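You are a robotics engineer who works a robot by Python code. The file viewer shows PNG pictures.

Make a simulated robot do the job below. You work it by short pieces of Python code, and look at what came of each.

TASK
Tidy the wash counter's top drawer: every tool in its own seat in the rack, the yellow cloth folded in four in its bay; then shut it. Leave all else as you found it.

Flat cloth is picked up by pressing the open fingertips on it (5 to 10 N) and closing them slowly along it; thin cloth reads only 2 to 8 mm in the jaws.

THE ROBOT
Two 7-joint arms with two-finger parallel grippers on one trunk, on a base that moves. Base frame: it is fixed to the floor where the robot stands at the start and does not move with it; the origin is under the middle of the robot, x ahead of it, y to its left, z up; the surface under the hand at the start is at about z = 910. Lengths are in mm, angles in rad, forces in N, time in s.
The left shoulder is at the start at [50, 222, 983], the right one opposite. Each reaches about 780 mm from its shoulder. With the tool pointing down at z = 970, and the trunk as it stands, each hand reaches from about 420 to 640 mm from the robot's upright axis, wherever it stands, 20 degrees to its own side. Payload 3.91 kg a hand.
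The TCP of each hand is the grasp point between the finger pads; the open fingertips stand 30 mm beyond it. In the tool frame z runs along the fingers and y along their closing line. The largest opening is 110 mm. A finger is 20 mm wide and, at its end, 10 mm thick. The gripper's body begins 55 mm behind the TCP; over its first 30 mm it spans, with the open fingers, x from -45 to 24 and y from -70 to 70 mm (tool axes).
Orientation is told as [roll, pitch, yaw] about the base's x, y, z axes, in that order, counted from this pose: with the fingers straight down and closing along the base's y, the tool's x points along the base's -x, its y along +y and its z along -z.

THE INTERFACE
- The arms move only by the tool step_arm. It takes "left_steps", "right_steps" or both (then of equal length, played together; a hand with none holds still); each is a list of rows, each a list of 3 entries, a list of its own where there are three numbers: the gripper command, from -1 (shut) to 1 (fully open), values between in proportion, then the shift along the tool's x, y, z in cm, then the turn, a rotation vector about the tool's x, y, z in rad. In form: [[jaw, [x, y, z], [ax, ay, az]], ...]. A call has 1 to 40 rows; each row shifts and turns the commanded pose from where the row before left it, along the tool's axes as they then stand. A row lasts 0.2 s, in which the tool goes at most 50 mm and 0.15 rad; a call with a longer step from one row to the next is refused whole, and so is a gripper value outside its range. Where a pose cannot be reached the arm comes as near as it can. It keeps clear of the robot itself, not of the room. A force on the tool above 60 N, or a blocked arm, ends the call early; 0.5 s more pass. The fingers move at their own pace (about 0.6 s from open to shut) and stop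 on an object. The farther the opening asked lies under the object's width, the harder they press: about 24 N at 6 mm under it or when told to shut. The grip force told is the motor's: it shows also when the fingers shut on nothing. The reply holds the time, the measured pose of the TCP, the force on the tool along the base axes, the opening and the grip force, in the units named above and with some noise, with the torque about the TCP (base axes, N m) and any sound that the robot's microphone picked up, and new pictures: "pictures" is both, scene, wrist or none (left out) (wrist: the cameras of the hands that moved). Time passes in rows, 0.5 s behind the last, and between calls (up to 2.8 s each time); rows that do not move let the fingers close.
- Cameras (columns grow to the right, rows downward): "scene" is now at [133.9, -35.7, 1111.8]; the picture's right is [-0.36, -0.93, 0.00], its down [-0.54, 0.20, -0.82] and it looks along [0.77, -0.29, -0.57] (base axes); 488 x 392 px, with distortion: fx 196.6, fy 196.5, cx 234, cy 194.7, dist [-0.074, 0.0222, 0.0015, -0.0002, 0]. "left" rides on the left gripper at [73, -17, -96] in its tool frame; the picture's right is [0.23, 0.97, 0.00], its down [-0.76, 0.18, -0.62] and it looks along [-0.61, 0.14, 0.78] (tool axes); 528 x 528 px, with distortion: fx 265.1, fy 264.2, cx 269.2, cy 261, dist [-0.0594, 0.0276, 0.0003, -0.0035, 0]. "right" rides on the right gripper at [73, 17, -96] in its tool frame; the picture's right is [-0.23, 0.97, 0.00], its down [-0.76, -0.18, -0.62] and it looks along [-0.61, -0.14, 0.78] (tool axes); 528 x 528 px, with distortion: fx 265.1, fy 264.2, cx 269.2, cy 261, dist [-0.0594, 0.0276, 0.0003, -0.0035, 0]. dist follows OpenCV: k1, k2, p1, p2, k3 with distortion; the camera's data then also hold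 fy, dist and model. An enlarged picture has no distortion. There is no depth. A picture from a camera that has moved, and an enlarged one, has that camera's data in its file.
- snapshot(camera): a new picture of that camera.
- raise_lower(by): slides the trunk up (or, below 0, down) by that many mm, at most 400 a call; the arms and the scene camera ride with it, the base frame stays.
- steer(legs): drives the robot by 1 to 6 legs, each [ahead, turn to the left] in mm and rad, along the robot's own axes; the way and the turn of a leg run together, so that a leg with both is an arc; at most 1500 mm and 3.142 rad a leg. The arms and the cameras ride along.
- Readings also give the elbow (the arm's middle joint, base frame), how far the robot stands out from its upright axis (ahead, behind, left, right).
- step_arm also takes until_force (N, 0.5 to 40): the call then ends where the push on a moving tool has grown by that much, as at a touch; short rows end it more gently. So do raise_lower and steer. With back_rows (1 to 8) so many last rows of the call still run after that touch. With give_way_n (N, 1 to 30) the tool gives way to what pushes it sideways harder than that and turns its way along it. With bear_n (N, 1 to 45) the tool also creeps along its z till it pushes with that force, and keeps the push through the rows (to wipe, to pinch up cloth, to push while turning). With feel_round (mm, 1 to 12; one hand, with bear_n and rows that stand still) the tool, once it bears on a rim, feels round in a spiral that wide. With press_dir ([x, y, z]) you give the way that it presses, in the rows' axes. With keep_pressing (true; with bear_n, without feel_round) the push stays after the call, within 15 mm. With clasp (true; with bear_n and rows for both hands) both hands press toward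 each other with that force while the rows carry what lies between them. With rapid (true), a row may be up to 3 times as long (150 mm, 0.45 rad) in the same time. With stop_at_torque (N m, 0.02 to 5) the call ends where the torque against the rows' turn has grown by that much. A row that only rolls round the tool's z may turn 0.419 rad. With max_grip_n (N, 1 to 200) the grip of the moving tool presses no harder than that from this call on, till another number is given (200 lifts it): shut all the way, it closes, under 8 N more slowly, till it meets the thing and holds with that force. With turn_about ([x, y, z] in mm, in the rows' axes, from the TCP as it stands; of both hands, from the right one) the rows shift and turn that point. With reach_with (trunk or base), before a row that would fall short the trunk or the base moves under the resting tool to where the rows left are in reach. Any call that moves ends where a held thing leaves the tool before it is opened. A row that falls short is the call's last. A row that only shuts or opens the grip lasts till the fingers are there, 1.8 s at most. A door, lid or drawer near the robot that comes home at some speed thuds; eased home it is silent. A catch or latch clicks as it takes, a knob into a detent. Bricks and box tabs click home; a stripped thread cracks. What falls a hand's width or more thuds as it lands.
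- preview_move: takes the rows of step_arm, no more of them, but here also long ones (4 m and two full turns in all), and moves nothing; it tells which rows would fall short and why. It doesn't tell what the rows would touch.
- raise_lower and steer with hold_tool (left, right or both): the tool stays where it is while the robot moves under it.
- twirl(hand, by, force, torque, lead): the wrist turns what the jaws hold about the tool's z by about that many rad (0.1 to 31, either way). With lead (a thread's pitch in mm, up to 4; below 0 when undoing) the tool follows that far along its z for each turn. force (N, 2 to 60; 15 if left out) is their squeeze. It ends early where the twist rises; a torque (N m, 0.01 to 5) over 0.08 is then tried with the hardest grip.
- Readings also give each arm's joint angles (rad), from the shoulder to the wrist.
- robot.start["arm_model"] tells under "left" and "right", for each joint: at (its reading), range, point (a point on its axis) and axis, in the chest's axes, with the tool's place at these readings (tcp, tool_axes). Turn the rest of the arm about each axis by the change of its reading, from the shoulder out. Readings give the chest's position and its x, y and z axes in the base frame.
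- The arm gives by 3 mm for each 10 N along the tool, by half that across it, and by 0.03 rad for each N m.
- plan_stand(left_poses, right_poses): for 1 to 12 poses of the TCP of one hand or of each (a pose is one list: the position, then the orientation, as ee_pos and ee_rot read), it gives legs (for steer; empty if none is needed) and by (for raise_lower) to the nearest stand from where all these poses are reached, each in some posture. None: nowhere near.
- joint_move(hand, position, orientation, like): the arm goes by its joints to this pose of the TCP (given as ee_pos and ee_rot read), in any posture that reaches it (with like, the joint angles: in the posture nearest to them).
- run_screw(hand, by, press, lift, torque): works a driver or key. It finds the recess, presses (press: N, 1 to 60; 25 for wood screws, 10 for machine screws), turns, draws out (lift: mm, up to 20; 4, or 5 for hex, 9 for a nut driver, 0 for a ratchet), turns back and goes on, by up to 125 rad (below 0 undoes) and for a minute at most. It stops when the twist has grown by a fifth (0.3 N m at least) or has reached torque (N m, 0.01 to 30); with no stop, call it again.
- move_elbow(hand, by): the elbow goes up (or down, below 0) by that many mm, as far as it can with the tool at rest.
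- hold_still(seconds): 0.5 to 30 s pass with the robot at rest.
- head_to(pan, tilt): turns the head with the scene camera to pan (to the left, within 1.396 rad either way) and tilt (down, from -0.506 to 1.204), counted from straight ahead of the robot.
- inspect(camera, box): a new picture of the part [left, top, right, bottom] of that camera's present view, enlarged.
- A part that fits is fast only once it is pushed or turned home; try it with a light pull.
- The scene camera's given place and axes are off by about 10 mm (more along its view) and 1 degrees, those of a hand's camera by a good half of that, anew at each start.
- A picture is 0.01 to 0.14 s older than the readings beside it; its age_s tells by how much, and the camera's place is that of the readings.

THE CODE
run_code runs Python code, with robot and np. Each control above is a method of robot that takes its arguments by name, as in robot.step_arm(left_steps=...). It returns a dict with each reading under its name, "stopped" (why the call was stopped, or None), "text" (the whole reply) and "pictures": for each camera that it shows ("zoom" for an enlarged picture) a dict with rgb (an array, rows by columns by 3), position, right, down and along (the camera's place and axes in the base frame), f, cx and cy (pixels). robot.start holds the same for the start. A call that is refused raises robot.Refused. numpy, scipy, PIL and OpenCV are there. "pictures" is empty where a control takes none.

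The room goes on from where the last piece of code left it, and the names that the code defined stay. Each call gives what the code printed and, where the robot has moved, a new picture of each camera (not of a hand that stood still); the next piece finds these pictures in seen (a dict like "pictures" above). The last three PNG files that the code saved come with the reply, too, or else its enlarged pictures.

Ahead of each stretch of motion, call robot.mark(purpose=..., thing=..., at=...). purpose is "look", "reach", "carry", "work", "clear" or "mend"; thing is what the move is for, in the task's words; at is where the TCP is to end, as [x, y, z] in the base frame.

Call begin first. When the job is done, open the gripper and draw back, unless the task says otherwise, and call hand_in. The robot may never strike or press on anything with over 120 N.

Request:
begin()

```text
The code runs in /workdir/runs/start0.
time: 0.0
left_ee_pos: [340.5, -14.5, 1008.8]
left_ee_rot: [-0.001, 0.0, 0.003]
left_force: [-0.6, 0.8, -1.3]
left_ft_torque: [-0.01, 0.02, 0.01]
left_opening: 109.9
left_finger_force: 0.0
left_joint angles: [1.948, 0.171, -1.264, 1.616, -1.161, 1.901, -1.567]
left_elbow: [321.1, 252.4, 1097.8]
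right_ee_pos: [362.8, -290.7, 972.2]
right_ee_rot: [-0.001, -0.001, 0.0]
right_force: [-0.6, -0.7, 1.2]
right_ft_torque: [-0.01, -0.01, -0.04]
right_opening: 110.2
right_finger_force: 0.1
right_joint angles: [1.885, 1.115, -1.321, 1.923, -1.23, 2.011, -2.238]
right_elbow: [190.1, -480.0, 1032.0]
trunk travel left (down, up): [-225.0, 257.0]
robot x, y, heading: [2.1, -0.7, 0.004]
stands out: [412.0, 293.0, 314.0, 548.0]
chest position: [-0.6, 0.1, 982.8]
chest axes: [[1.0, 0.0, 0.0], [0.0, 1.0, 0.0], [0.0, 0.0, 1.0]]
head pan, tilt: [-0.363, 0.609]
at 0 s; pictures: scene, right, left
```

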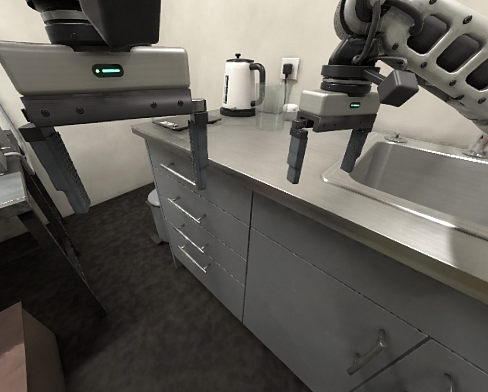

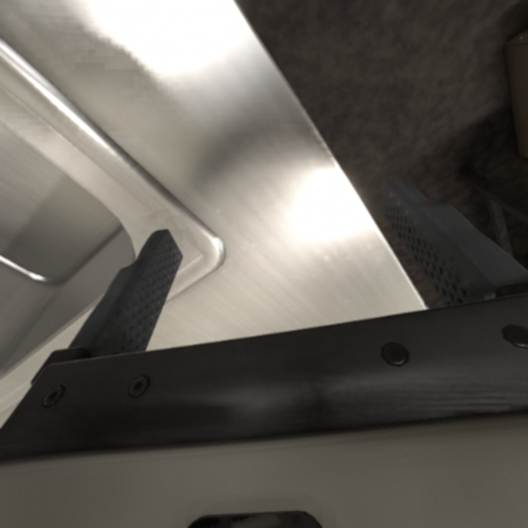

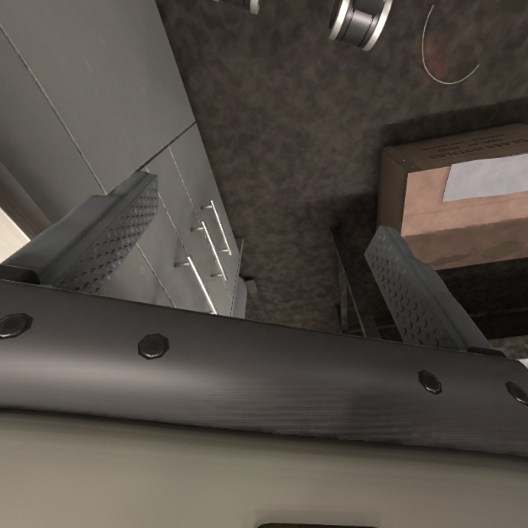

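```python
import json
s=robot.start
for k,v in s.items():
    if k=='pictures':
        for c,p in v.items():
            print(c,{a:(b if a!='rgb' else b.shape) for a,b in p.items()})
    else: print(k,v)
r=robot.inspect(camera='scene',box=[120,90,300,300])
```

```text
stopped None
text time: 0.0
left_ee_pos: [340.5, -14.5, 1008.8]
left_ee_rot: [-0.001, 0.0, 0.003]
left_force: [-0.6, 0.8, -1.3]
left_ft_torque: [-0.01, 0.02, 0.01]
left_opening: 109.9
left_finger_force: 0.0
left_joint angles: [1.948, 0.171, -1.264, 1.616, -1.161, 1.901, -1.567]
left_elbow: [321.1, 252.4, 1097.8]
right_ee_pos: [362.8, -290.7, 972.2]
right_ee_rot: [-0.001, -0.001, 0.0]
right_force: [-0.6, -0.7, 1.2]
right_ft_torque: [-0.01, -0.01, -0.04]
right_opening: 110.2
right_finger_force: 0.1
right_joint angles: [1.885, 1.115, -1.321, 1.923, -1.23, 2.011, -2.238]
right_elbow: [190.1, -480.0, 1032.0]
trunk travel left (down, up): [-225.0, 257.0]
robot x, y, heading: [2.1, -0.7, 0.004]
stands out: [412.0, 293.0, 314.0, 548.0]
chest position: [-0.6, 0.1, 982.8]
chest axes: [[1.0, 0.0, 0.0], [0.0, 1.0, 0.0], [0.0, 0.0, 1.0]]
head pan, tilt: [-0.363, 0.609]
time 0.0
left_ee_pos [340.5, -14.5, 1008.8]
left_ee_rot [-0.001, 0.0, 0.003]
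left_force [-0.6, 0.8, -1.3]
left_ft_torque [-0.01, 0.02, 0.01]
left_opening 109.9
left_finger_force 0.0
left_joint angles [1.948, 0.171, -1.264, 1.616, -1.161, 1.901, -1.567]
left_elbow [321.1, 252.4, 1097.8]
right_ee_pos [362.8, -290.7, 972.2]
right_ee_rot [-0.001, -0.001, 0.0]
right_force [-0.6, -0.7, 1.2]
right_ft_torque [-0.01, -0.01, -0.04]
right_opening 110.2
right_finger_force 0.1
right_joint angles [1.885, 1.115, -1.321, 1.923, -1.23, 2.011, -2.238]
right_elbow [190.1, -480.0, 1032.0]
trunk travel left (down, up) [-225.0, 257.0]
robot x, y, heading [2.1, -0.7, 0.004]
stands out [412.0, 293.0, 314.0, 548.0]
chest position [-0.6, 0.1, 982.8]
chest axes [[1.0, 0.0, 0.0], [0.0, 1.0, 0.0], [0.0, 0.0, 1.0]]
head pan, tilt [-0.363, 0.609]
scene {'position': array([ 133.9,  -35.7, 1111.8]), 'right': array([-0.3553, -0.9347,  0.    ]), 'down': array([-0.5354,  0.2035, -0.8197]), 'along': array([ 0.7662, -0.2913, -0.5728]), 'f': 196.6, 'cx': 234.0, 'cy': 194.7, 'fy': 196.5, 'dist': array([-0.074 ,  0.0222,  0.0015, -0.0002,  0.    ]), 'model': 'radial', 'age_s': 0.024, 'rgb': (392, 488, 3)}
right {'position': array([ 291.7, -272.1, 1068.2]), 'right': array([2.268e-01, 9.739e-01, 2.000e-04]), 'down': array([ 0.7619, -0.1775,  0.6229]), 'along': array([ 0.6066, -0.1411, -0.7823]), 'f': 265.1, 'cx': 269.2, 'cy': 261.0, 'fy': 264.2, 'dist': array([-0.0594,  0.0276,  0.0003, -0.0035,  0.    ]), 'model': 'radial', 'age_s': 0.045, 'rgb': (528, 528, 3)}
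left {'position': array([ 268.7,  -32.9, 1104.6]), 'right': array([-2.282e-01,  9.737e-01,  6.000e-04]), 'down': array([0.762 , 0.1782, 0.6225]), 'along': array([ 0.606 ,  0.1425, -0.7825]), 'f': 265.1, 'cx': 269.2, 'cy': 261.0, 'fy': 264.2, 'dist': array([-0.0594,  0.0276,  0.0003, -0.0035,  0.    ]), 'model': 'radial', 'age_s': 0.045, 'rgb': (528, 528, 3)}
arm_model {'left': {'at': [1.94796, 0.17087, -1.26327, 1.61565, -1.15995, 1.90084, -1.56748], 'range': [[-1.15192, 2.96706], [-0.40143, 2.56563], [-2.56563, 2.56563], [0.03491, 2.51327], [-2.86234, 2.86234], [-2.00713, 2.00713], [-3.00197, 3.00197]], 'point': [[50.0, 157.8, 0.0], [50.0, 222.2, 0.0], [131.8, 237.4, 32.4], [323.4, 254.1, 114.8], [341.6, 169.5, 152.3], [341.2, -15.8, 215.8], [341.2, -15.8, 160.8]], 'axis': [[0.0, -1.0, 0.0], [-0.3683, 0.0, 0.9297], [-0.9161, -0.1701, -0.363], [0.3989, -0.2983, -0.8671], [0.0019, 0.9459, -0.3245], [1.0, -0.002, 0.0001], [-0.0001, 0.0005, 1.0]], 'slides': [False, False, False, False, False, False, False], 'tcp': [341.3, -15.9, 25.8], 'tool_axes': [[-1.0, -0.0013, -0.0001], [-0.0013, 1.0, -0.0005], [0.0001, -0.0005, -1.0]]}, 'right': {'at': [1.88426, 1.11492, -1.32052, 1.92353, -1.23081, 2.00992, -2.23786], 'range': [[-1.15192, 2.96706], [-0.40143, 2.56563], [-2.56563, 2.56563], [0.03491, 2.51327], [-2.86234, 2.86234], [-2.00713, 2.00713], [-3.00197, 3.00197]], 'point': [[50.0, -157.8, 0.0], [50.0, -222.2, 0.0], [87.4, -302.4, 12.1], [189.6, -480.9, 50.5], [254.3, -429.4, 95.7], [364.1, -290.2, 179.1], [364.1, -290.2, 124.1]], 'axis': [[0.0, -1.0, 0.0], [0.3083, 0.0, -0.9513], [0.4188, -0.8979, 0.1357], [-0.5102, -0.109, 0.8531], [0.5603, 0.7104, 0.4259], [-0.7853, 0.6192, 0.0004], [0.0002, 0.0008, -1.0]], 'slides': [False, False, False, False, False, False, False], 'tcp':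 [364.1, -290.1, -10.9], 'tool_axes': [[-1.0, 0.0006, -0.0002], [0.0006, 1.0, 0.0008], [0.0002, 0.0008, -1.0]]}}
at 0 s; pictures: 002_zoom.png
```

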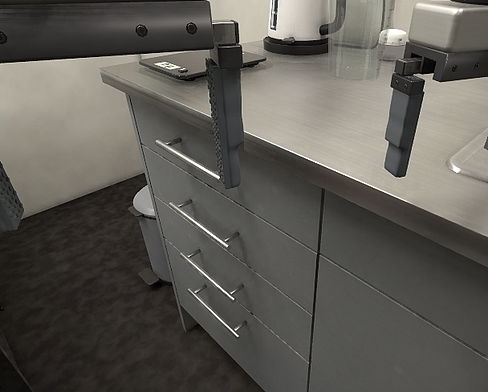

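```python
import cv2
from PIL import Image, ImageDraw
from scipy.spatial.transform import Rotation as Rot
np.set_printoptions(precision=1,suppress=True,linewidth=150)
def K(p): return np.array([[p['f'],0,p['cx']],[0,p.get('fy',p['f']),p['cy']],[0,0,1.]])
def D(p): 
    d=p.get('dist',None)
    return np.zeros(5) if d is None else np.array(d,float)
def ray(p,u,v):
    n=cv2.undistortPointsIter(np.array([[[u,v]]],float),K(p),D(p),None,None,(cv2.TERM_CRITERIA_COUNT|cv2.TERM_CRITERIA_EPS,50,1e-9))[0,0]
    d=n[0]*np.array(p['right'])+n[1]*np.array(p['down'])+np.array(p['along'])
    return np.array(p['position'],float),d/np.linalg.norm(d)
def onz(p,u,v,z):
    o,d=ray(p,u,v); return o+d*(z-o[2])/d[2]
def onplane(p,u,v,p0,n):
    o,d=ray(p,u,v); return o+d*np.dot(np.array(p0)-o,n)/np.dot(d,n)
def proj(p,X):
    X=np.atleast_2d(np.array(X,float))-np.array(p['position'])
    c=np.stack([X@np.array(p['right']),X@np.array(p['down']),X@np.array(p['along'])],1)
    return cv2.projectPoints(c,np.zeros(3),np.zeros(3),K(p),D(p))[0][:,0]
def tri(*obs):
    A=np.zeros((3,3));b=np.zeros(3);rs=[]
    for p,u,v in obs:
        o,d=ray(p,u,v);M=np.eye(3)-np.outer(d,d);A+=M;b+=M@o;rs.append((o,M))
    X=np.linalg.solve(A,b)
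    return X,[round(float(np.linalg.norm(M@(X-o))),1) for o,M in rs]
def save(p,name,box=None,sc=2,gamma=1.0):
    im=p['rgb'] if isinstance(p,dict) else p
    if gamma!=1: im=(255*(im/255.)**gamma).astype(np.uint8)
    if box is None: box=[0,0,im.shape[1],im.shape[0]]
    im=im[box[1]:box[3],box[0]:box[2]]
    im=cv2.resize(im,None,fx=sc,fy=sc,interpolation=cv2.INTER_CUBIC)
    Image.fromarray(im).save(name)
S0=s['pictures']
z=r['pictures']['zoom']; Z0=z
print({a:b for a,b in z.items() if a!='rgb'})
save(S0['scene'],'a.png',sc=3,gamma=0.7)
save(S0['left'],'b.png',sc=2,gamma=0.7)
save(z,'c.png',sc=2,gamma=0.8)
for uv in [(131,126),(250,178),(487,278)]: print(onz(S0['scene'],*uv,910))
for uv in [(235,0),(330,152),(428,308)]: print(onz(S0['right'],*uv,910))
```

```text
{'position': array([ 133.9,  -35.7, 1111.8]), 'right': array([-0.4, -0.9,  0. ]), 'down': array([-0.5,  0.2, -0.8]), 'along': array([ 0.8, -0.3, -0.6]), 'f': 352.1, 'cx': 289.4, 'cy': 196.0, 'age_s': 0.024}
[970.9  65.5 910. ]
[ 447.9 -190.1  910. ]
[ 142.9 -353.2  910. ]
[ 269.4 -281.7  910. ]
[ 343.4 -247.7  910. ]
[ 501.  -171.4  910. ]
at 0 s; pictures: a.png, b.png, c.png
```

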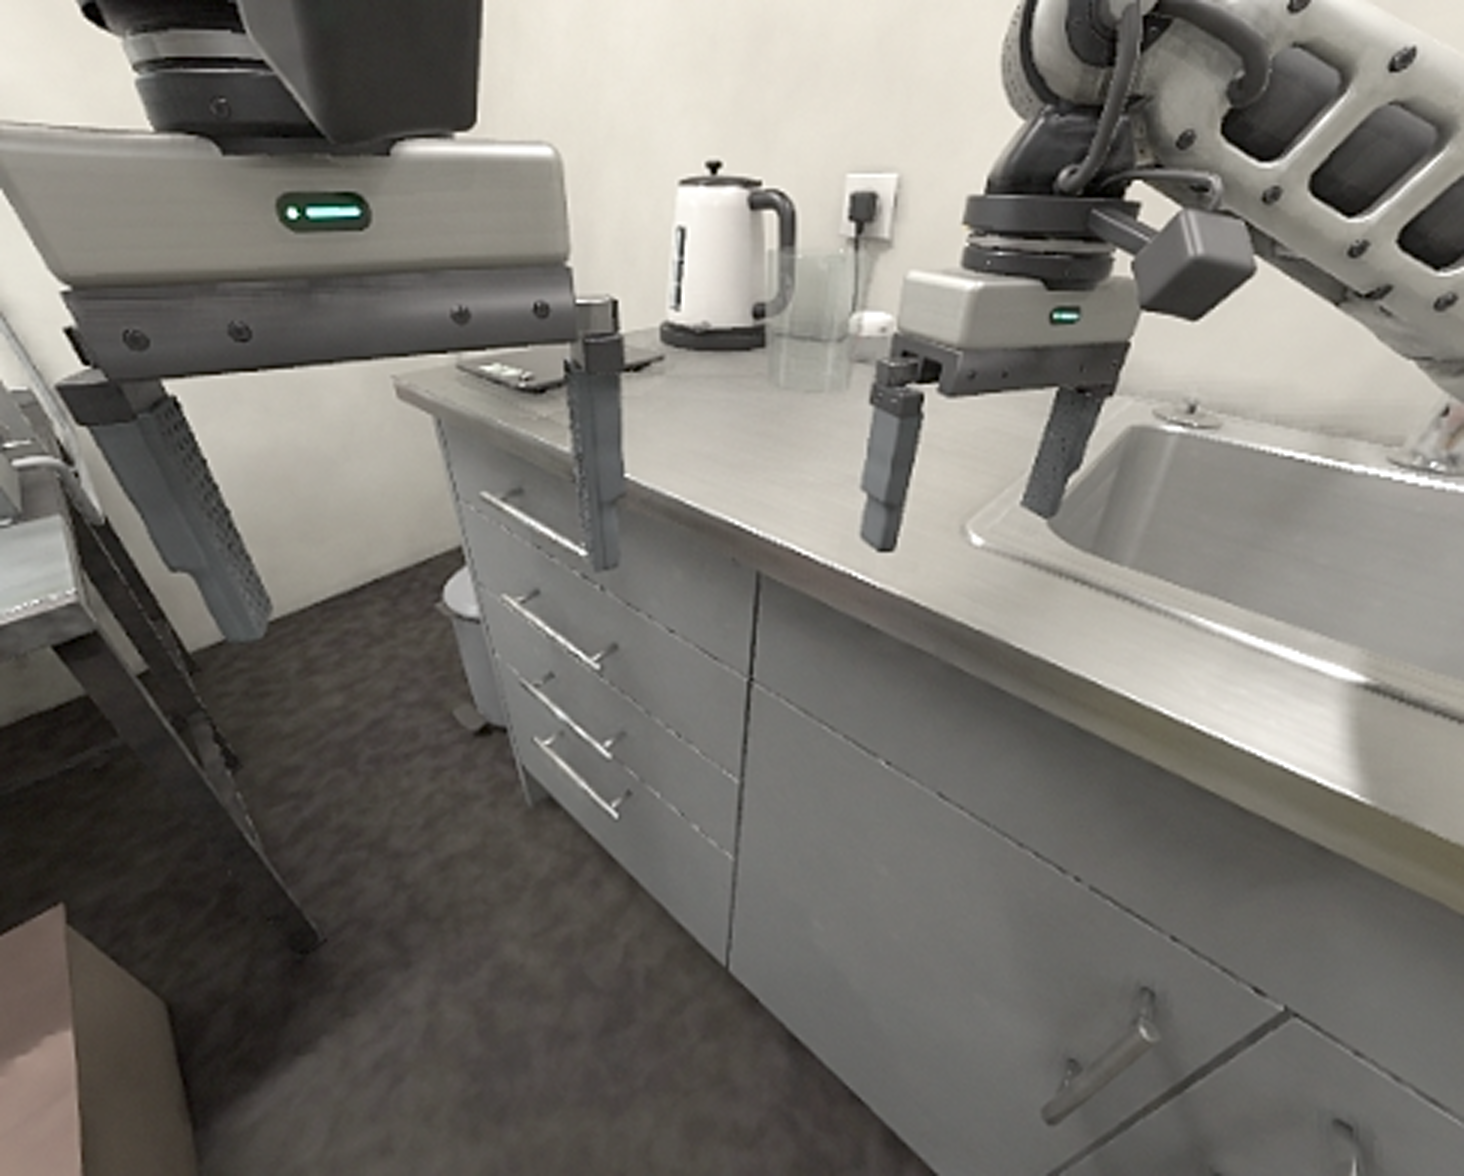

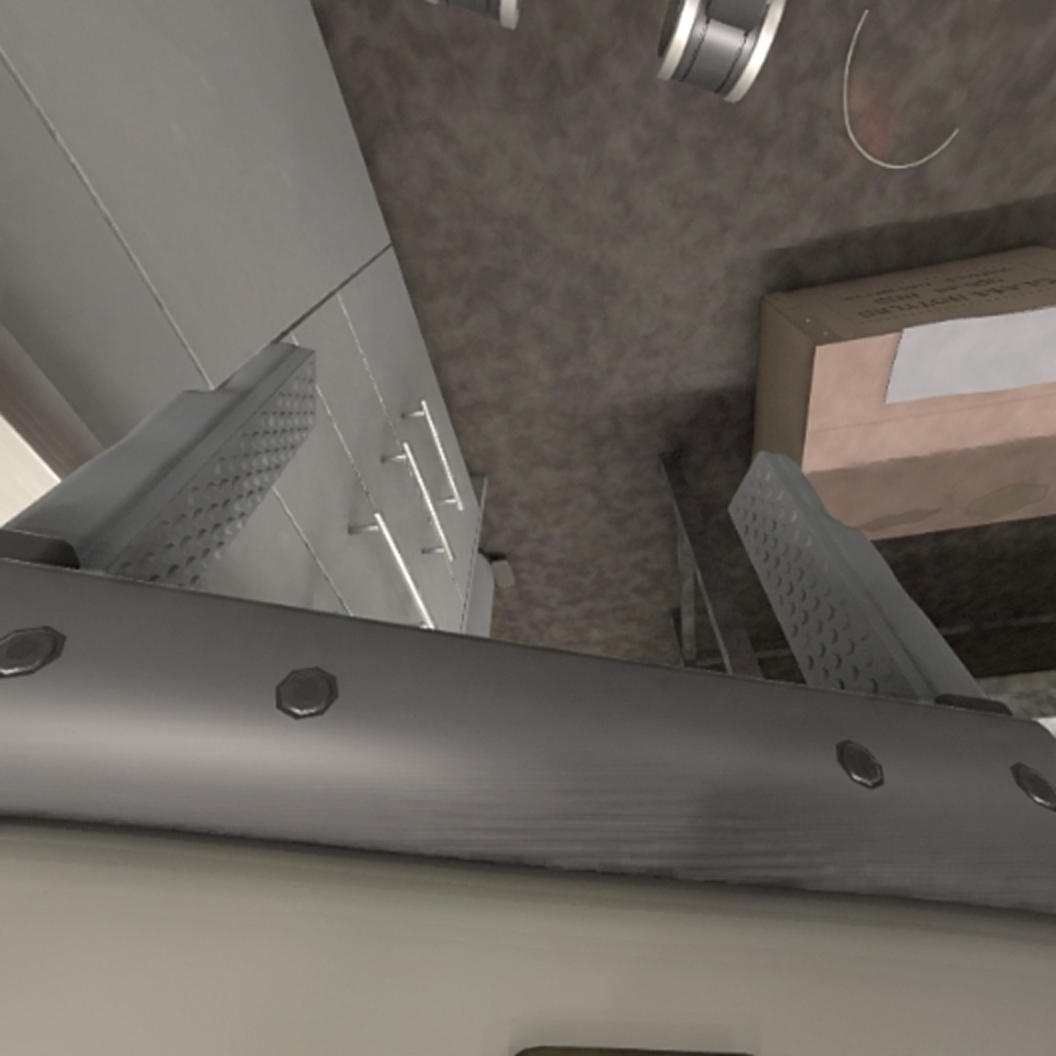

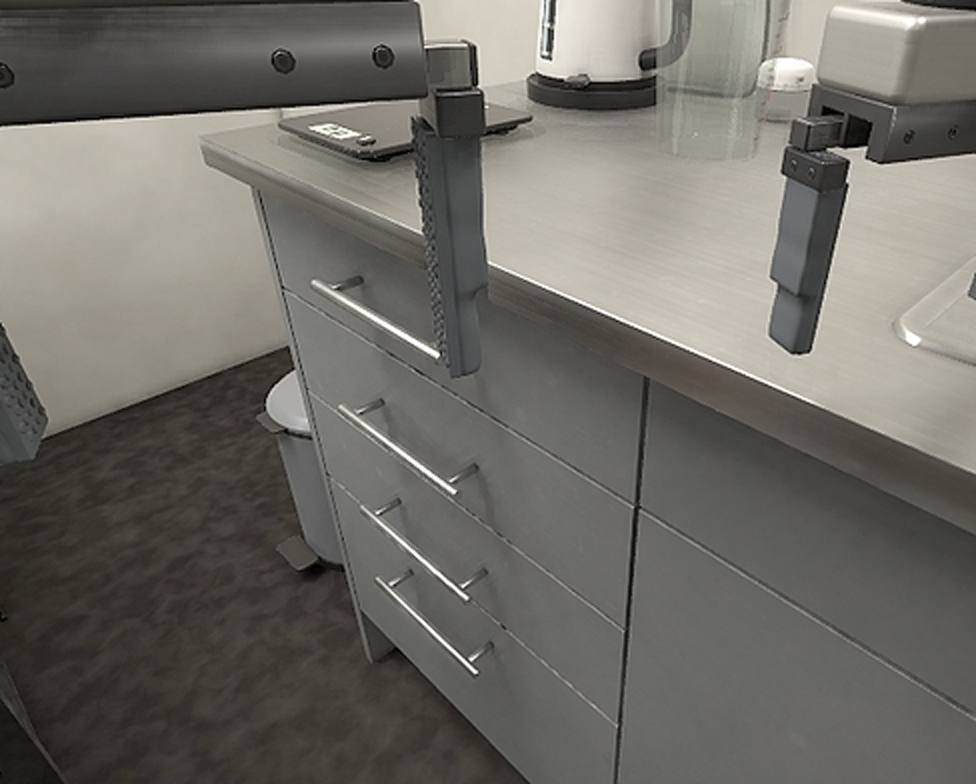

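```python
robot.mark(purpose='look',thing='floor in front of the wash counter',at=[340,-14,1009])
r=robot.head_to(pan=0.75,tilt=0.85)
S1=r['pictures']['scene']
save(S1,'a.png',sc=3,gamma=0.65)
print(r['text'])
```

```text
time: 1.7
left_ee_pos: [340.6, -14.5, 1008.8]
left_ee_rot: [-0.001, 0.0, 0.003]
left_force: [-0.1, -0.2, 0.0]
left_ft_torque: [0.0, 0.02, 0.02]
left_opening: 109.9
left_finger_force: 0.1
left_joint angles: [1.948, 0.171, -1.264, 1.616, -1.161, 1.901, -1.567]
left_elbow: [321.1, 252.4, 1097.8]
right_ee_pos: [362.8, -290.7, 972.2]
right_ee_rot: [0.001, -0.001, 0.0]
right_force: [0.0, -0.6, -0.2]
right_ft_torque: [0.01, 0.0, 0.01]
right_opening: 110.2
right_finger_force: 0.0
right_joint angles: [1.885, 1.115, -1.321, 1.923, -1.23, 2.011, -2.238]
right_elbow: [190.1, -480.0, 1032.0]
trunk travel left (down, up): [-225.0, 257.0]
robot x, y, heading: [2.1, -0.7, 0.004]
stands out: [412.0, 293.0, 314.0, 548.0]
chest position: [-0.6, 0.1, 982.8]
chest axes: [[1.0, 0.0, 0.0], [0.0, 1.0, 0.0], [0.0, 0.0, 1.0]]
head pan, tilt: [0.75, 0.85]
at 2 s; pictures: scene, a.png
```

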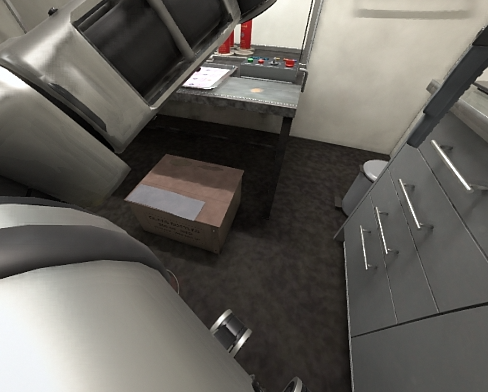

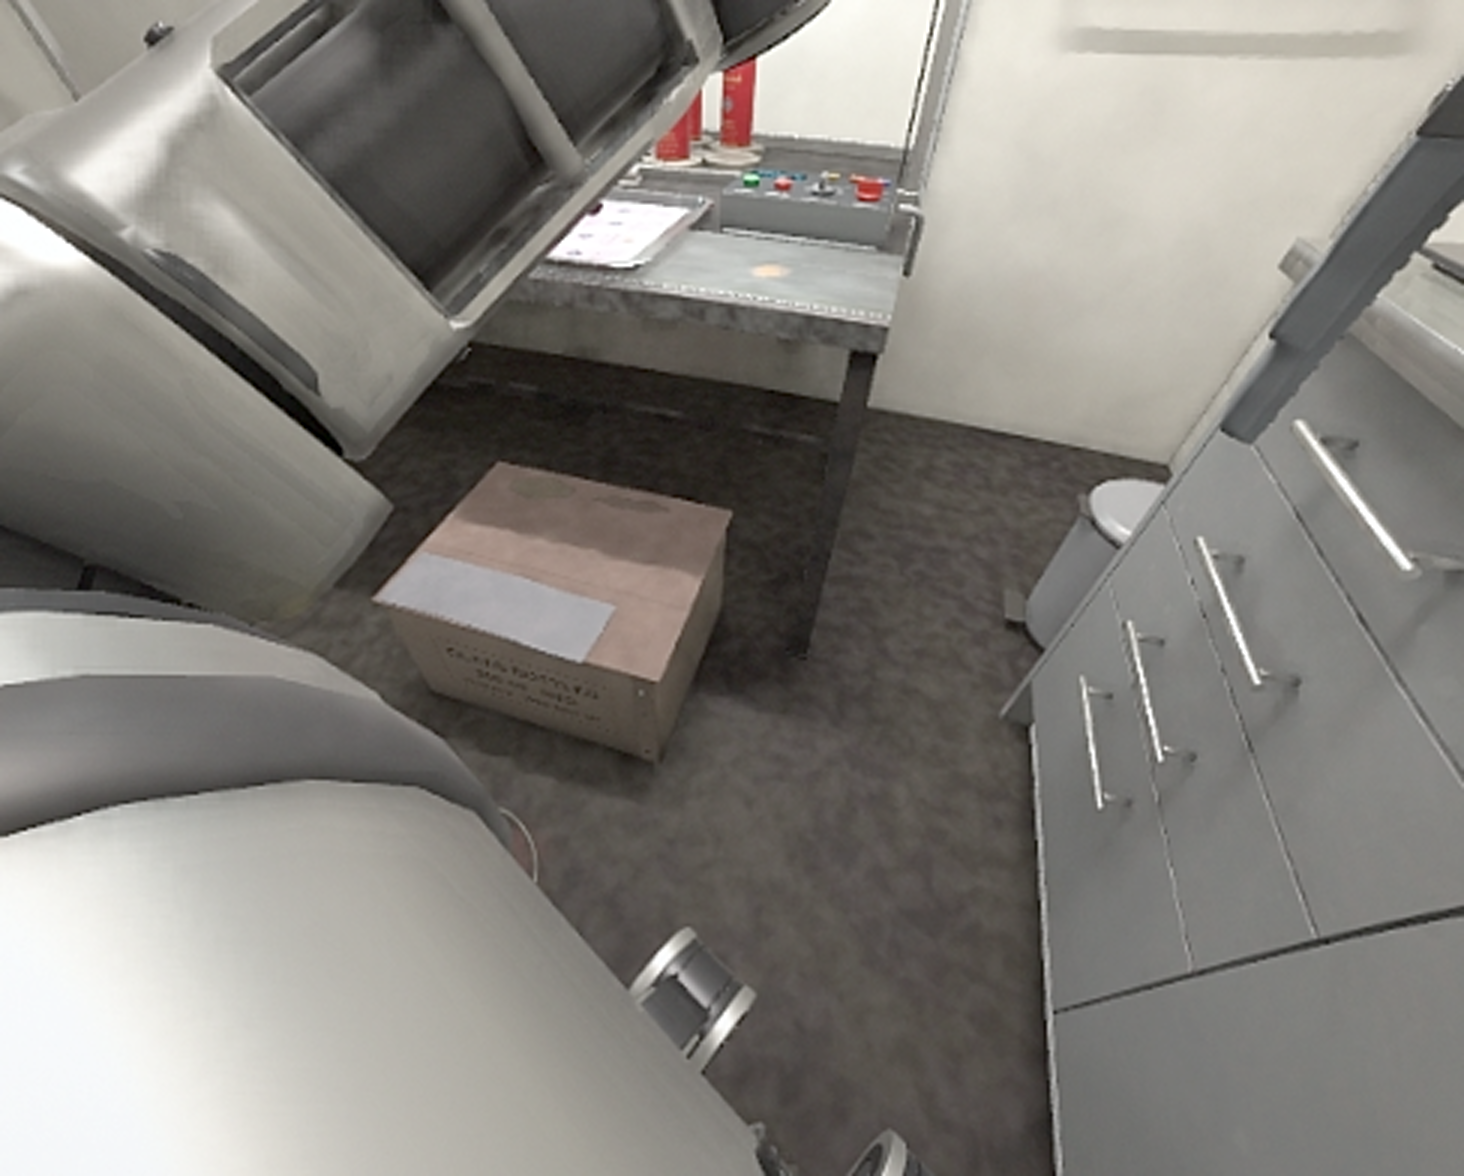

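```python
def f3(p,u,v,z,sc=3): return onz(p,u/sc,v/sc,z)
print('box floor',f3(S1,655,762,0),f3(S1,432,690,0),f3(S1,720,612,0))
print('leg',f3(S1,798,655,0))
print('cab corner',f3(S1,1003,717,0),'bin',f3(S1,1010,610,0))
print('wheel',f3(S1,690,1000,40),f3(S1,885,1160,40), f3(S1,520,850,0))
print('wheel L',f3(S0['left'],720,40,40,2),f3(S0['left'],490,10,40,2), f3(S0['left'],900,165,0,2))
print('wall',f3(S1,870,407,0),f3(S1,1168,465,0))
# handle
print('h far',tri((S1,1299/3,424/3),(Z0,314/2,286/2)))
print('h2 far',tri((S1,1201/3,540/3),(Z0,341/2,408/2)))
print('h2 near',tri((S1,1258/3,686/3),(Z0,455/2,491/2),(S0['left'],379/2,516/2)))
print('h3 near',tri((S1,1161/3,760/3),(Z0,467/2,599/2),(S0['left'],406/2,445/2)))
print('h4 near',tri((S1,1100/3,808/3),(Z0,476/2,673/2),(S0['left'],424/2,402/2)))
print('h4 far',tri((S1,1083/3,677/3),(Z0,378/2,578/2),(S0['left'],461/2,509/2)))
print('h3 far',tri((S1,1129/3,622/3),(Z0,363/2,508/2),(S0['left'],450/2,558/2)))
print('seam bottom',tri((S1,1056/3,1012/3),(S0['scene'],728/3,967/3),(S0['left'],391/2,245/2)))
for zz in (750,800,850): print('bench corner',zz,f3(S1,890,320,zz),f3(S1,520,272,zz))
```

```text
box floor [403.2 464.2   0. ] [185.6 930.8   0. ] [768.6 621.6   0. ]
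leg [795.9 412.6   0. ]
cab corner [962.9   1.    0. ] bin [1250.2  113.     0. ]
wheel [163.  139.1  40. ] [ 207.3 -172.7   40. ] [120.4 519.3   0. ]
wheel L [116.2 218.1  40. ] [ 165.6 -126.9   40. ] [185.9 611.    0. ]
wall [1780.4  842.1    0. ] [2175.   -19.9    0. ]
h far (array([694.8, -19.5, 851.8]), [2.8, 2.8])
h2 far (array([680.3, -18.6, 737.5]), [3.9, 3.9])
h2 near (array([ 621.1, -110.9,  672.2]), [9.3, 12.5, 10.4])
h3 near (array([ 620.7, -110.4,  526.3]), [10.1, 15.8, 12.6])
h4 near (array([ 622.9, -110.6,  395.8]), [13.0, 17.3, 14.2])
h4 far (array([803. , -27.7, 393.8]), [12.9, 19.6, 17.0])
h3 far (array([804.3, -28.7, 516.8]), [9.6, 18.3, 16.1])
seam bottom (array([ 473.5, -219.4,  171.8]), [16.2, 18.8, 16.0])
bench corner 750 [827.8 397.7 750. ] [593.8 891.9 750. ]
bench corner 800 [721.1 347.9 800. ] [521.6 769.2 800. ]
bench corner 850 [614.4 298.1 850. ] [449.4 646.6 850. ]
at 2 s; pictures: none, as the robot has not moved
```

```python
print(tri((S1,692/3,930/3),(S0['left'],735/2,100/2)),tri((S1,752/3,992/3),(S0['left'],660/2,75/2)))
print(tri((S1,890/3,1135/3),(S0['left'],512/2,25/2)))
print({a:b for a,b in S1.items() if a!='rgb'})
z=robot.inspect(camera='left',box=[180,0,480,150])['pictures']['zoom']
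save(z,'a.png',sc=2,gamma=0.6)
z=robot.inspect(camera='scene',box=[330,100,488,300])['pictures']['zoom']; Z1=z
save(z,'b.png',sc=2,gamma=0.8)
z=robot.inspect(camera='scene',box=[150,270,350,392])['pictures']['zoom']
save(z,'c.png',sc=2,gamma=0.6)
```

```text
(array([199.2, 166.3, 375.5]), [11.5, 11.5]) (array([199.1,  80.7, 369.7]), [10.2, 10.2])
(array([197.6, -82.2, 381.5]), [11.1, 11.1])
{'position': array([ 104.4,   60.1, 1089. ]), 'right': array([ 0.7, -0.7,  0. ]), 'down': array([-0.5, -0.5, -0.7]), 'along': array([ 0.5,  0.5, -0.8]), 'f': 196.6, 'cx': 234.0, 'cy': 194.7, 'fy': 196.5, 'dist': array([-0.1,  0. ,  0. , -0. ,  0. ]), 'model': 'radial', 'age_s': 0.033}
at 2 s; pictures: a.png, b.png, c.png
```

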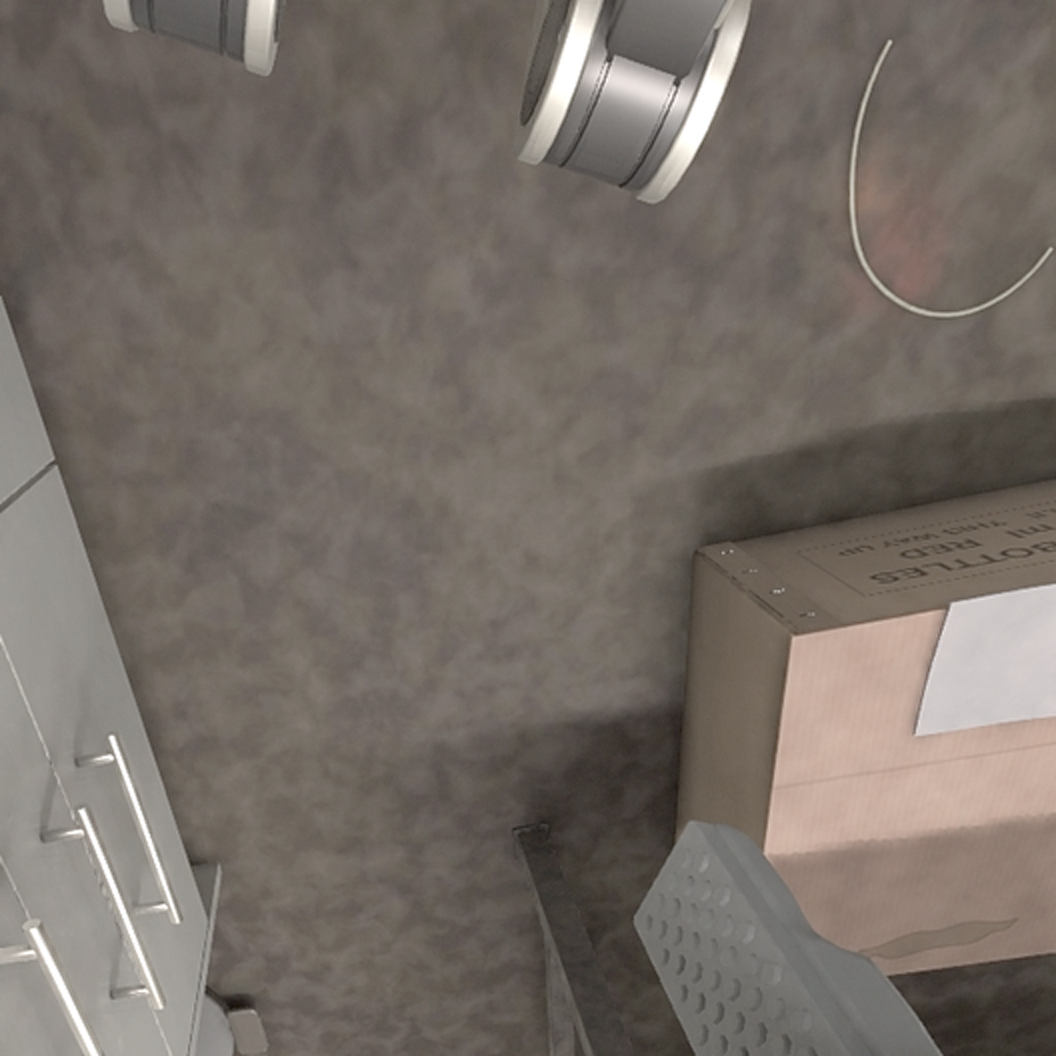

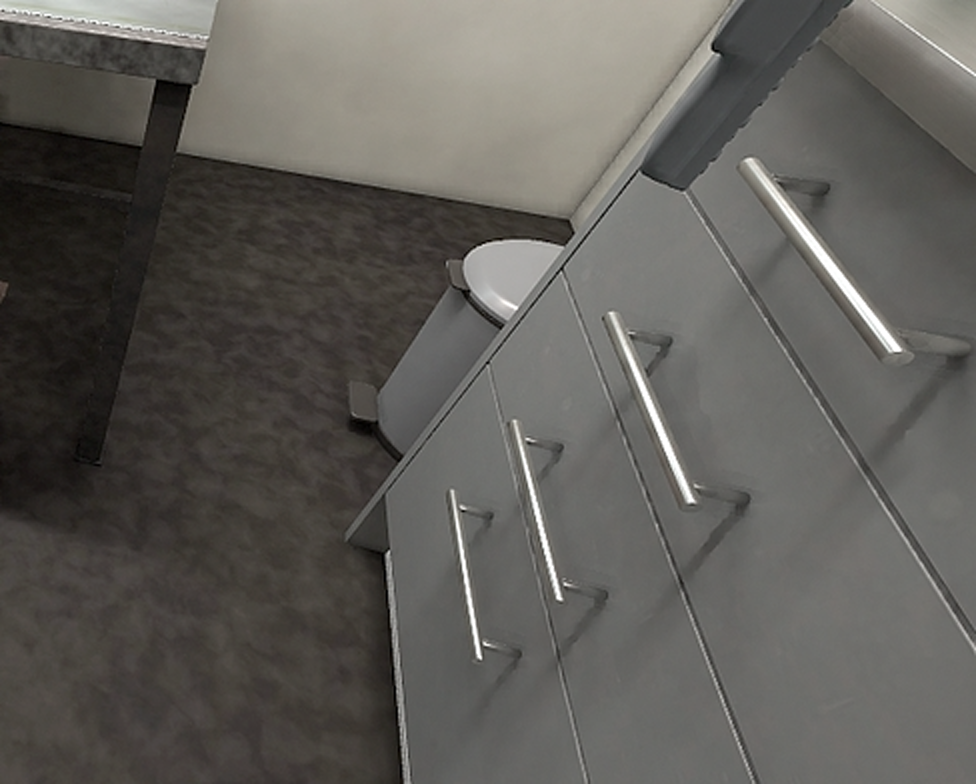

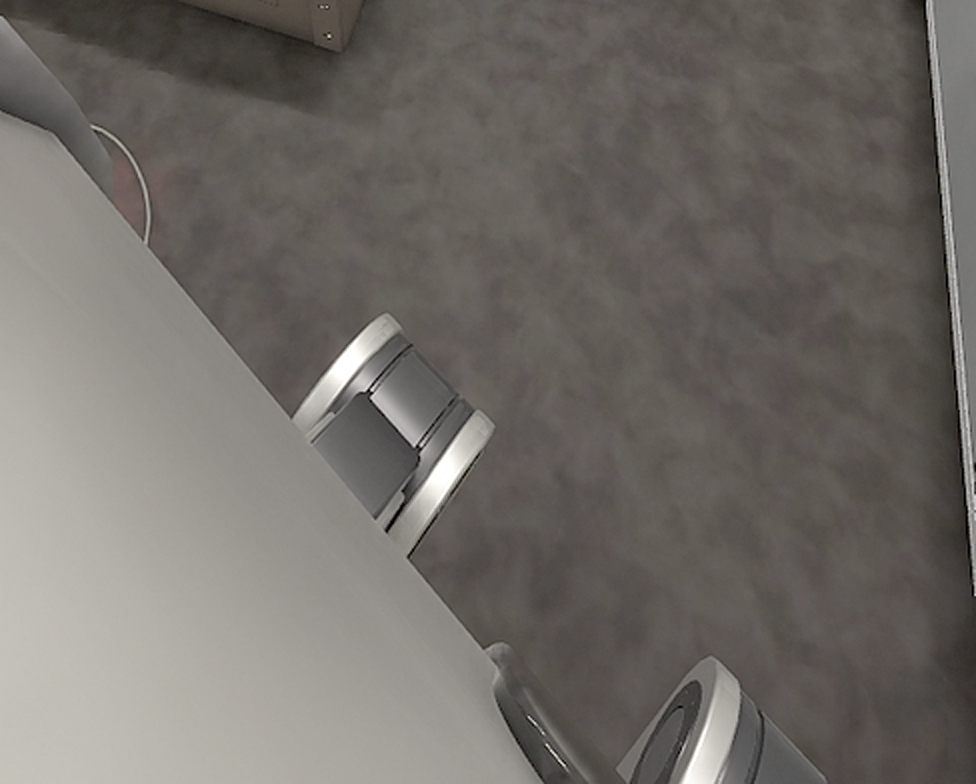

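```python
from scipy.spatial.transform import Slerp
from scipy.optimize import least_squares
R0=np.diag([-1.,1,-1])
def Rm(rpy): return Rot.from_euler('xyz',rpy).as_matrix()@R0
def rpy(R): return Rot.from_matrix(R@R0).as_euler('xyz')
def unit(v): v=np.array(v,float); return v/np.linalg.norm(v)
def Rzy(z,y):
    z=unit(z); y=np.array(y,float); y=unit(y-z*(y@z)); return np.stack([np.cross(y,z),y,z],1)
def Rzx(z,x):
    z=unit(z); x=np.array(x,float); x=unit(x-z*(x@z)); return np.stack([x,np.cross(z,x),z],1)
ST=dict(s); ST.update({k:v for k,v in r.items() if k!='pictures'})
JAW={'left':1.0,'right':1.0}
def upd(r):
    ST.update({k:v for k,v in r.items() if k!='pictures'}); return r
def pose(h): return np.array(ST[h+'_ee_pos'],float),Rm(ST[h+'_ee_rot'])
def jw(mm): return float(np.clip(mm/55.-1,-1,1))
def brief(r,hs=('left','right')):
    print('t',r.get('time'),'stopped:',r.get('stopped'))
    for h in hs:
        print(h,r[h+'_ee_pos'],r[h+'_ee_rot'],'F',r[h+'_force'],'open',r[h+'_opening'],'grip',r[h+'_finger_force'],'q',r[h+'_joint angles'],'elb',r[h+'_elbow'])
    known=('time','left_','right_','trunk','robot x','stands','chest','head')
    for l in r['text'].split('\n'):
        if not l.startswith(known): print('  >',l)
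AM=s['arm_model']
def fk(h,q,full=False):
    m=AM[h]; R=np.eye(3); t=np.zeros(3); pts=[]
    for i in range(7):
        a=np.array(m['axis'][i]);a=a/np.linalg.norm(a);p=np.array(m['point'][i])
        pts.append(R@p+t)
        Ri=Rot.from_rotvec(a*(q[i]-m['at'][i])).as_matrix()
        t=R@(p-Ri@p)+t; R=R@Ri
    P=R@np.array(m['tcp'])+t; Rt=R@np.array(m['tool_axes']).T
    return (P,Rt,np.array(pts)) if full else (P,Rt)
def chest(st=None):
    if st is None: return np.array(ST['chest position'],float),np.array(ST['chest axes'],float).T
    x,y,th,zc=st
    return np.array([x,y,zc]),Rot.from_euler('z',th).as_matrix()
def ik(h,P,R,q0=None,st=None,w=0.5):
    c,C=chest(st); Pl=C.T@(np.array(P)-c); Rl=C.T@R
    rg=np.array(AM[h]['range']); 
    q0=np.clip(np.array(ST[h+'_joint angles'] if q0 is None else q0,float),rg[:,0]+0.031,rg[:,1]-0.031)
    def f(q):
        p,Rr=fk(h,q); return np.r_[p-Pl,200*Rot.from_matrix(Rr@Rl.T).as_rotvec(),w*(q-q0)]
    o=least_squares(f,q0,bounds=(rg[:,0]+0.03,rg[:,1]-0.03))
    e=f(o.x); pts=fk(h,o.x,True)[2]
    return o.x,np.linalg.norm(e[:3]),np.linalg.norm(e[3:6])/200,(C@pts[3]+c)
def path(h,wps,v=200.,w=0.6,blend=40.,start=None,n=None,ease=True):
    """wps: list of (P,R,jaw) ; returns list of (P,R,jaw) per row, corners rounded"""
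    P,R=pose(h) if start is None else start
    Ps=[P];Rs=[R];Js=[JAW[h]]
    for p,rr,j in wps:
        Ps.append(Ps[-1] if p is None else np.array(p,float));Rs.append(Rs[-1] if rr is None else rr);Js.append(Js[-1] if j is None else j)
    T=[0]
    for i in range(1,len(Ps)):
        T.append(T[-1]+max(np.linalg.norm(Ps[i]-Ps[i-1])/v,Rot.from_matrix(Rs[i]@Rs[i-1].T).magnitude()/w,1e-3))
    T=np.array(T);Ps=np.array(Ps);sl=Slerp(T,Rot.from_matrix(np.array(Rs)))
    def lin(t): return np.array([np.interp(t,T,Ps[:,k]) for k in range(3)])
    def pos(t):
        for i in range(1,len(T)-1):
            b=min(blend/v,(T[i]-T[i-1])/2,(T[i+1]-T[i])/2)
            if b>0 and abs(t-T[i])<b:
                a=(t-T[i]+b)/(2*b); return (1-a)**2*lin(T[i]-b)+2*a*(1-a)*Ps[i]+a*a*lin(T[i]+b)
        return lin(t)
    if n is None: n=max(1,int(np.ceil(T[-1]/0.2+(1.5 if ease and T[-1]>0.25 else 0))))
    wt=np.ones(n)
    if ease and n>=4: wt[0]=0.55;wt[-1]=0.3;wt[-2]=0.7
    ts=np.clip(np.cumsum(wt)/wt.sum()*T[-1],0,T[-1])
    return [(pos(t),sl(t).as_matrix(),float(np.interp(t,T,Js))) for t in ts]
def rows(h,pts,start=None):
    P,R=pose(h) if start is None else start; out=[]
    for p,rr,j in pts:
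        out.append([round(float(j),4),[float(a) for a in R.T@(p-P)/10],[float(a) for a in Rot.from_matrix(R.T@rr).as_rotvec()]]);P,R=p,rr
    return out
def play(pl,show=True,**kw):
    """pl: dict hand->pts"""
    n=max(len(v) for v in pl.values()); a={}
    for h,v in pl.items():
        v=list(v)+[v[-1]]*(n-len(v)); a[h+'_steps']=rows(h,v)
    r=upd(robot.step_arm(**a,**kw))
    for h,v in pl.items(): JAW[h]=v[-1][2]
    if show: brief(r,tuple(pl))
    return r
def prev(pl):
    n=max(len(v) for v in pl.values()); a={}
    for h,v in pl.items():
        v=list(v)+[v[-1]]*(n-len(v)); a[h+'_steps']=rows(h,v)
    t=robot.preview_move(**a)['text']; print(n,'rows:',t)
def go(h,wps,v=200.,w=0.6,blend=40.,hold=0,**kw):
    pts=path(h,wps,v,w,blend); pts+= [pts[-1]]*hold
    return play({h:pts},**kw)
A=np.radians(25.3); U=np.array([np.cos(A),np.sin(A),0]); N=np.array([-np.sin(A),np.cos(A),0]); Zv=np.array([0,0,1.])
def W(s_,d_,z_): return s_*U+d_*N+z_*Zv
def SD(X): X=np.array(X,float); return np.array([X@U,X@N,X[2]])
# handle on its plane
for dd in (-360,-370):
    print(dd,[SD(onplane(Z1,u/2,v/2,W(0,dd,0),N)) for u,v in [(748,163),(899,357),(611,316),(690,505)]],[SD(onplane(Z0,u/2,v/2,W(0,dd,0),N)) for u,v in [(314,286),(341,408),(455,491)]])
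for tilt in (20,35,50):
  t=np.radians(tilt); zt=-N*np.cos(t)-Zv*np.sin(t)
  for sg in (1,-1):
    R=Rzx(zt,sg*U); q=None
    print(tilt,sg)
    for d in (-260,-355,-200,50):
        q,e,er,el=ik('left',W(600,d,815),R,q,st=(110,0,0,983)); print('  ',d,np.round(q,2).tolist(),round(e,1),round(er,3),el)
```

```text
-360 [array([ 689.9, -360. ,  814.6]), array([ 497.2, -360. ,  820.5]), array([ 686.6, -360. ,  673.8]), array([ 496.6, -360. ,  679.2])] [array([ 725.7, -360. ,  801.9]), array([ 730.8, -360. ,  651.2]), array([ 526.5, -360. ,  658.9])]
-370 [array([ 705.3, -370. ,  807.2]), array([ 507.4, -370. ,  813.2]), array([ 702. , -370. ,  662.6]), array([ 506.8, -370. ,  668.1])] [array([ 748.6, -370. ,  790.4]), array([ 753.9, -370. ,  634.2]), array([ 542.1, -370. ,  642.1])]
20 1
   -260 [1.99, 0.44, -2.35, 1.6, -2.83, -0.19, -2.97] 20.8 0.288 [ 417.5  336.3 1081. ]
   -355 [1.84, 0.19, -2.25, 1.29, -2.83, -0.21, -2.97] 13.8 0.207 [ 447.9  263.9 1048.6]
   -200 [2.09, 0.58, -2.45, 1.75, -2.83, -0.21, -2.97] 26.2 0.338 [ 389.5  374.4 1097.5]
   50 [2.0, 1.16, -2.54, 1.46, -2.83, -1.11, -2.97] 72.5 0.664 [ 283.   491.1 1021.8]
20 -1
   -260 [0.99, 0.64, -1.09, 1.63, -1.49, 0.55, -2.13] 0.0 0.0 [373.5 385.8 854.2]
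   -355 [1.09, 0.34, -1.15, 1.33, -1.56, 0.53, -2.11] 0.0 0.0 [418.  304.1 857.8]
   -200 [0.9, 0.82, -1.01, 1.75, -1.37, 0.57, -2.24] 0.0 0.0 [335.9 427.6 857.3]
   50 [-0.1, 0.97, 0.25, 1.84, -1.07, 1.19, -2.69] 0.0 0.0 [163.  470.1 817.2]
35 1
   -260 [2.08, 0.33, -2.49, 1.59, -2.83, -0.24, -2.97] 8.3 0.113 [ 416.9  308.  1107.8]
   -355 [1.91, 0.12, -2.38, 1.27, -2.83, -0.27, -2.97] 1.2 0.017 [ 444.6  245.3 1069.2]
   -200 [2.15, 0.48, -2.54, 1.74, -2.83, -0.22, -2.97] 18.7 0.178 [ 394.5  349.2 1116.6]
   50 [1.93, 1.04, -2.54, 1.32, -2.83, -1.19, -2.97] 83.8 0.7 [ 316.8  472.3 1025.2]
35 -1
   -260 [1.2, 0.62, -1.25, 1.61, -1.62, 0.75, -1.87] 0.0 0.0 [398.8 379.4 898. ]
   -355 [1.27, 0.3, -1.28, 1.28, -1.65, 0.74, -1.89] 0.0 0.0 [438.2 293.  902.1]
   -200 [1.16, 0.81, -1.22, 1.75, -1.53, 0.75, -1.94] 0.0 0.0 [363.  425.  901.7]
   50 [1.08, 1.56, -1.28, 1.9, -0.74, 0.83, -2.8] 0.0 0.0 [181.6 519.6 978. ]
50 1
   -260 [2.1, 0.27, -2.54, 1.58, -2.83, -0.26, -2.97] 8.1 0.124 [ 418.   291.9 1115.4]
   -355 [2.01, 0.0, -2.54, 1.23, -2.83, -0.38, -2.82] 4.6 0.11 [ 436.8  211.  1093.4]
   -200 [2.14, 0.43, -2.54, 1.74, -2.83, -0.18, -2.97] 25.7 0.209 [ 400.9  337.2 1116.1]
   50 [1.84, 0.9, -2.54, 1.11, -2.83, -1.35, -2.97] 97.3 0.779 [ 351.3  448.1 1019.2]
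50 -1
   -260 [1.36, 0.53, -1.34, 1.53, -1.63, 0.99, -1.77] 0.0 0.0 [421.7 356.1 932.5]
   -355 [1.4, 0.2, -1.36, 1.15, -1.63, 0.98, -1.82] 0.0 0.0 [452.1 262.3 938.2]
   -200 [1.33, 0.73, -1.32, 1.69, -1.59, 1.0, -1.8] 0.0 0.0 [390.  405.3 932.6]
   50 [1.26, 1.5, -1.32, 1.94, -1.11, 1.01, -2.42] 0.0 0.0 [200.5 517.6 975.2]
at 2 s; pictures: none, as the robot has not moved
```

```python
robot.mark(purpose='reach',thing="top drawer's handle",at=[450,-14,1009])
r=upd(robot.head_to(pan=-0.05,tilt=0.68)); S2=r['pictures']['scene']
Z2=robot.inspect(camera='scene',box=[150,90,350,290])['pictures']['zoom']
r=upd(robot.steer(legs=[[110,0]])); print(r['text']); S3=r['pictures']['scene']
Z3=robot.inspect(camera='scene',box=[150,110,350,310])['pictures']['zoom']
save(Z2,'a.png',sc=2,gamma=0.8);save(Z3,'b.png',sc=2,gamma=0.8)
```

```text
time: 4.6
left_ee_pos: [452.2, -15.5, 1009.0]
left_ee_rot: [-0.001, 0.0, 0.003]
left_force: [-0.5, 0.9, -0.8]
left_ft_torque: [0.01, 0.01, -0.02]
left_opening: 109.9
left_finger_force: 0.0
left_joint angles: [1.948, 0.171, -1.264, 1.616, -1.159, 1.901, -1.567]
left_elbow: [434.6, 256.4, 1100.0]
right_ee_pos: [474.5, -290.4, 972.5]
right_ee_rot: [-0.001, -0.001, 0.0]
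right_force: [0.0, -0.2, -0.8]
right_ft_torque: [-0.03, -0.02, 0.04]
right_opening: 110.2
right_finger_force: 0.1
right_joint angles: [1.883, 1.115, -1.321, 1.923, -1.23, 2.011, -2.238]
right_elbow: [302.8, -481.3, 1034.2]
trunk travel left (down, up): [-225.0, 257.0]
robot x, y, heading: [112.2, -1.1, 0.001]
stands out: [412.0, 293.0, 314.0, 547.0]
chest position: [110.9, 0.1, 983.0]
chest axes: [[1.0, 0.0, -0.0001], [0.0, 1.0, 0.0], [0.0001, 0.0, 1.0]]
head pan, tilt: [-0.052, 0.679]
at 5 s; pictures: scene, right, left, a.png, b.png
```

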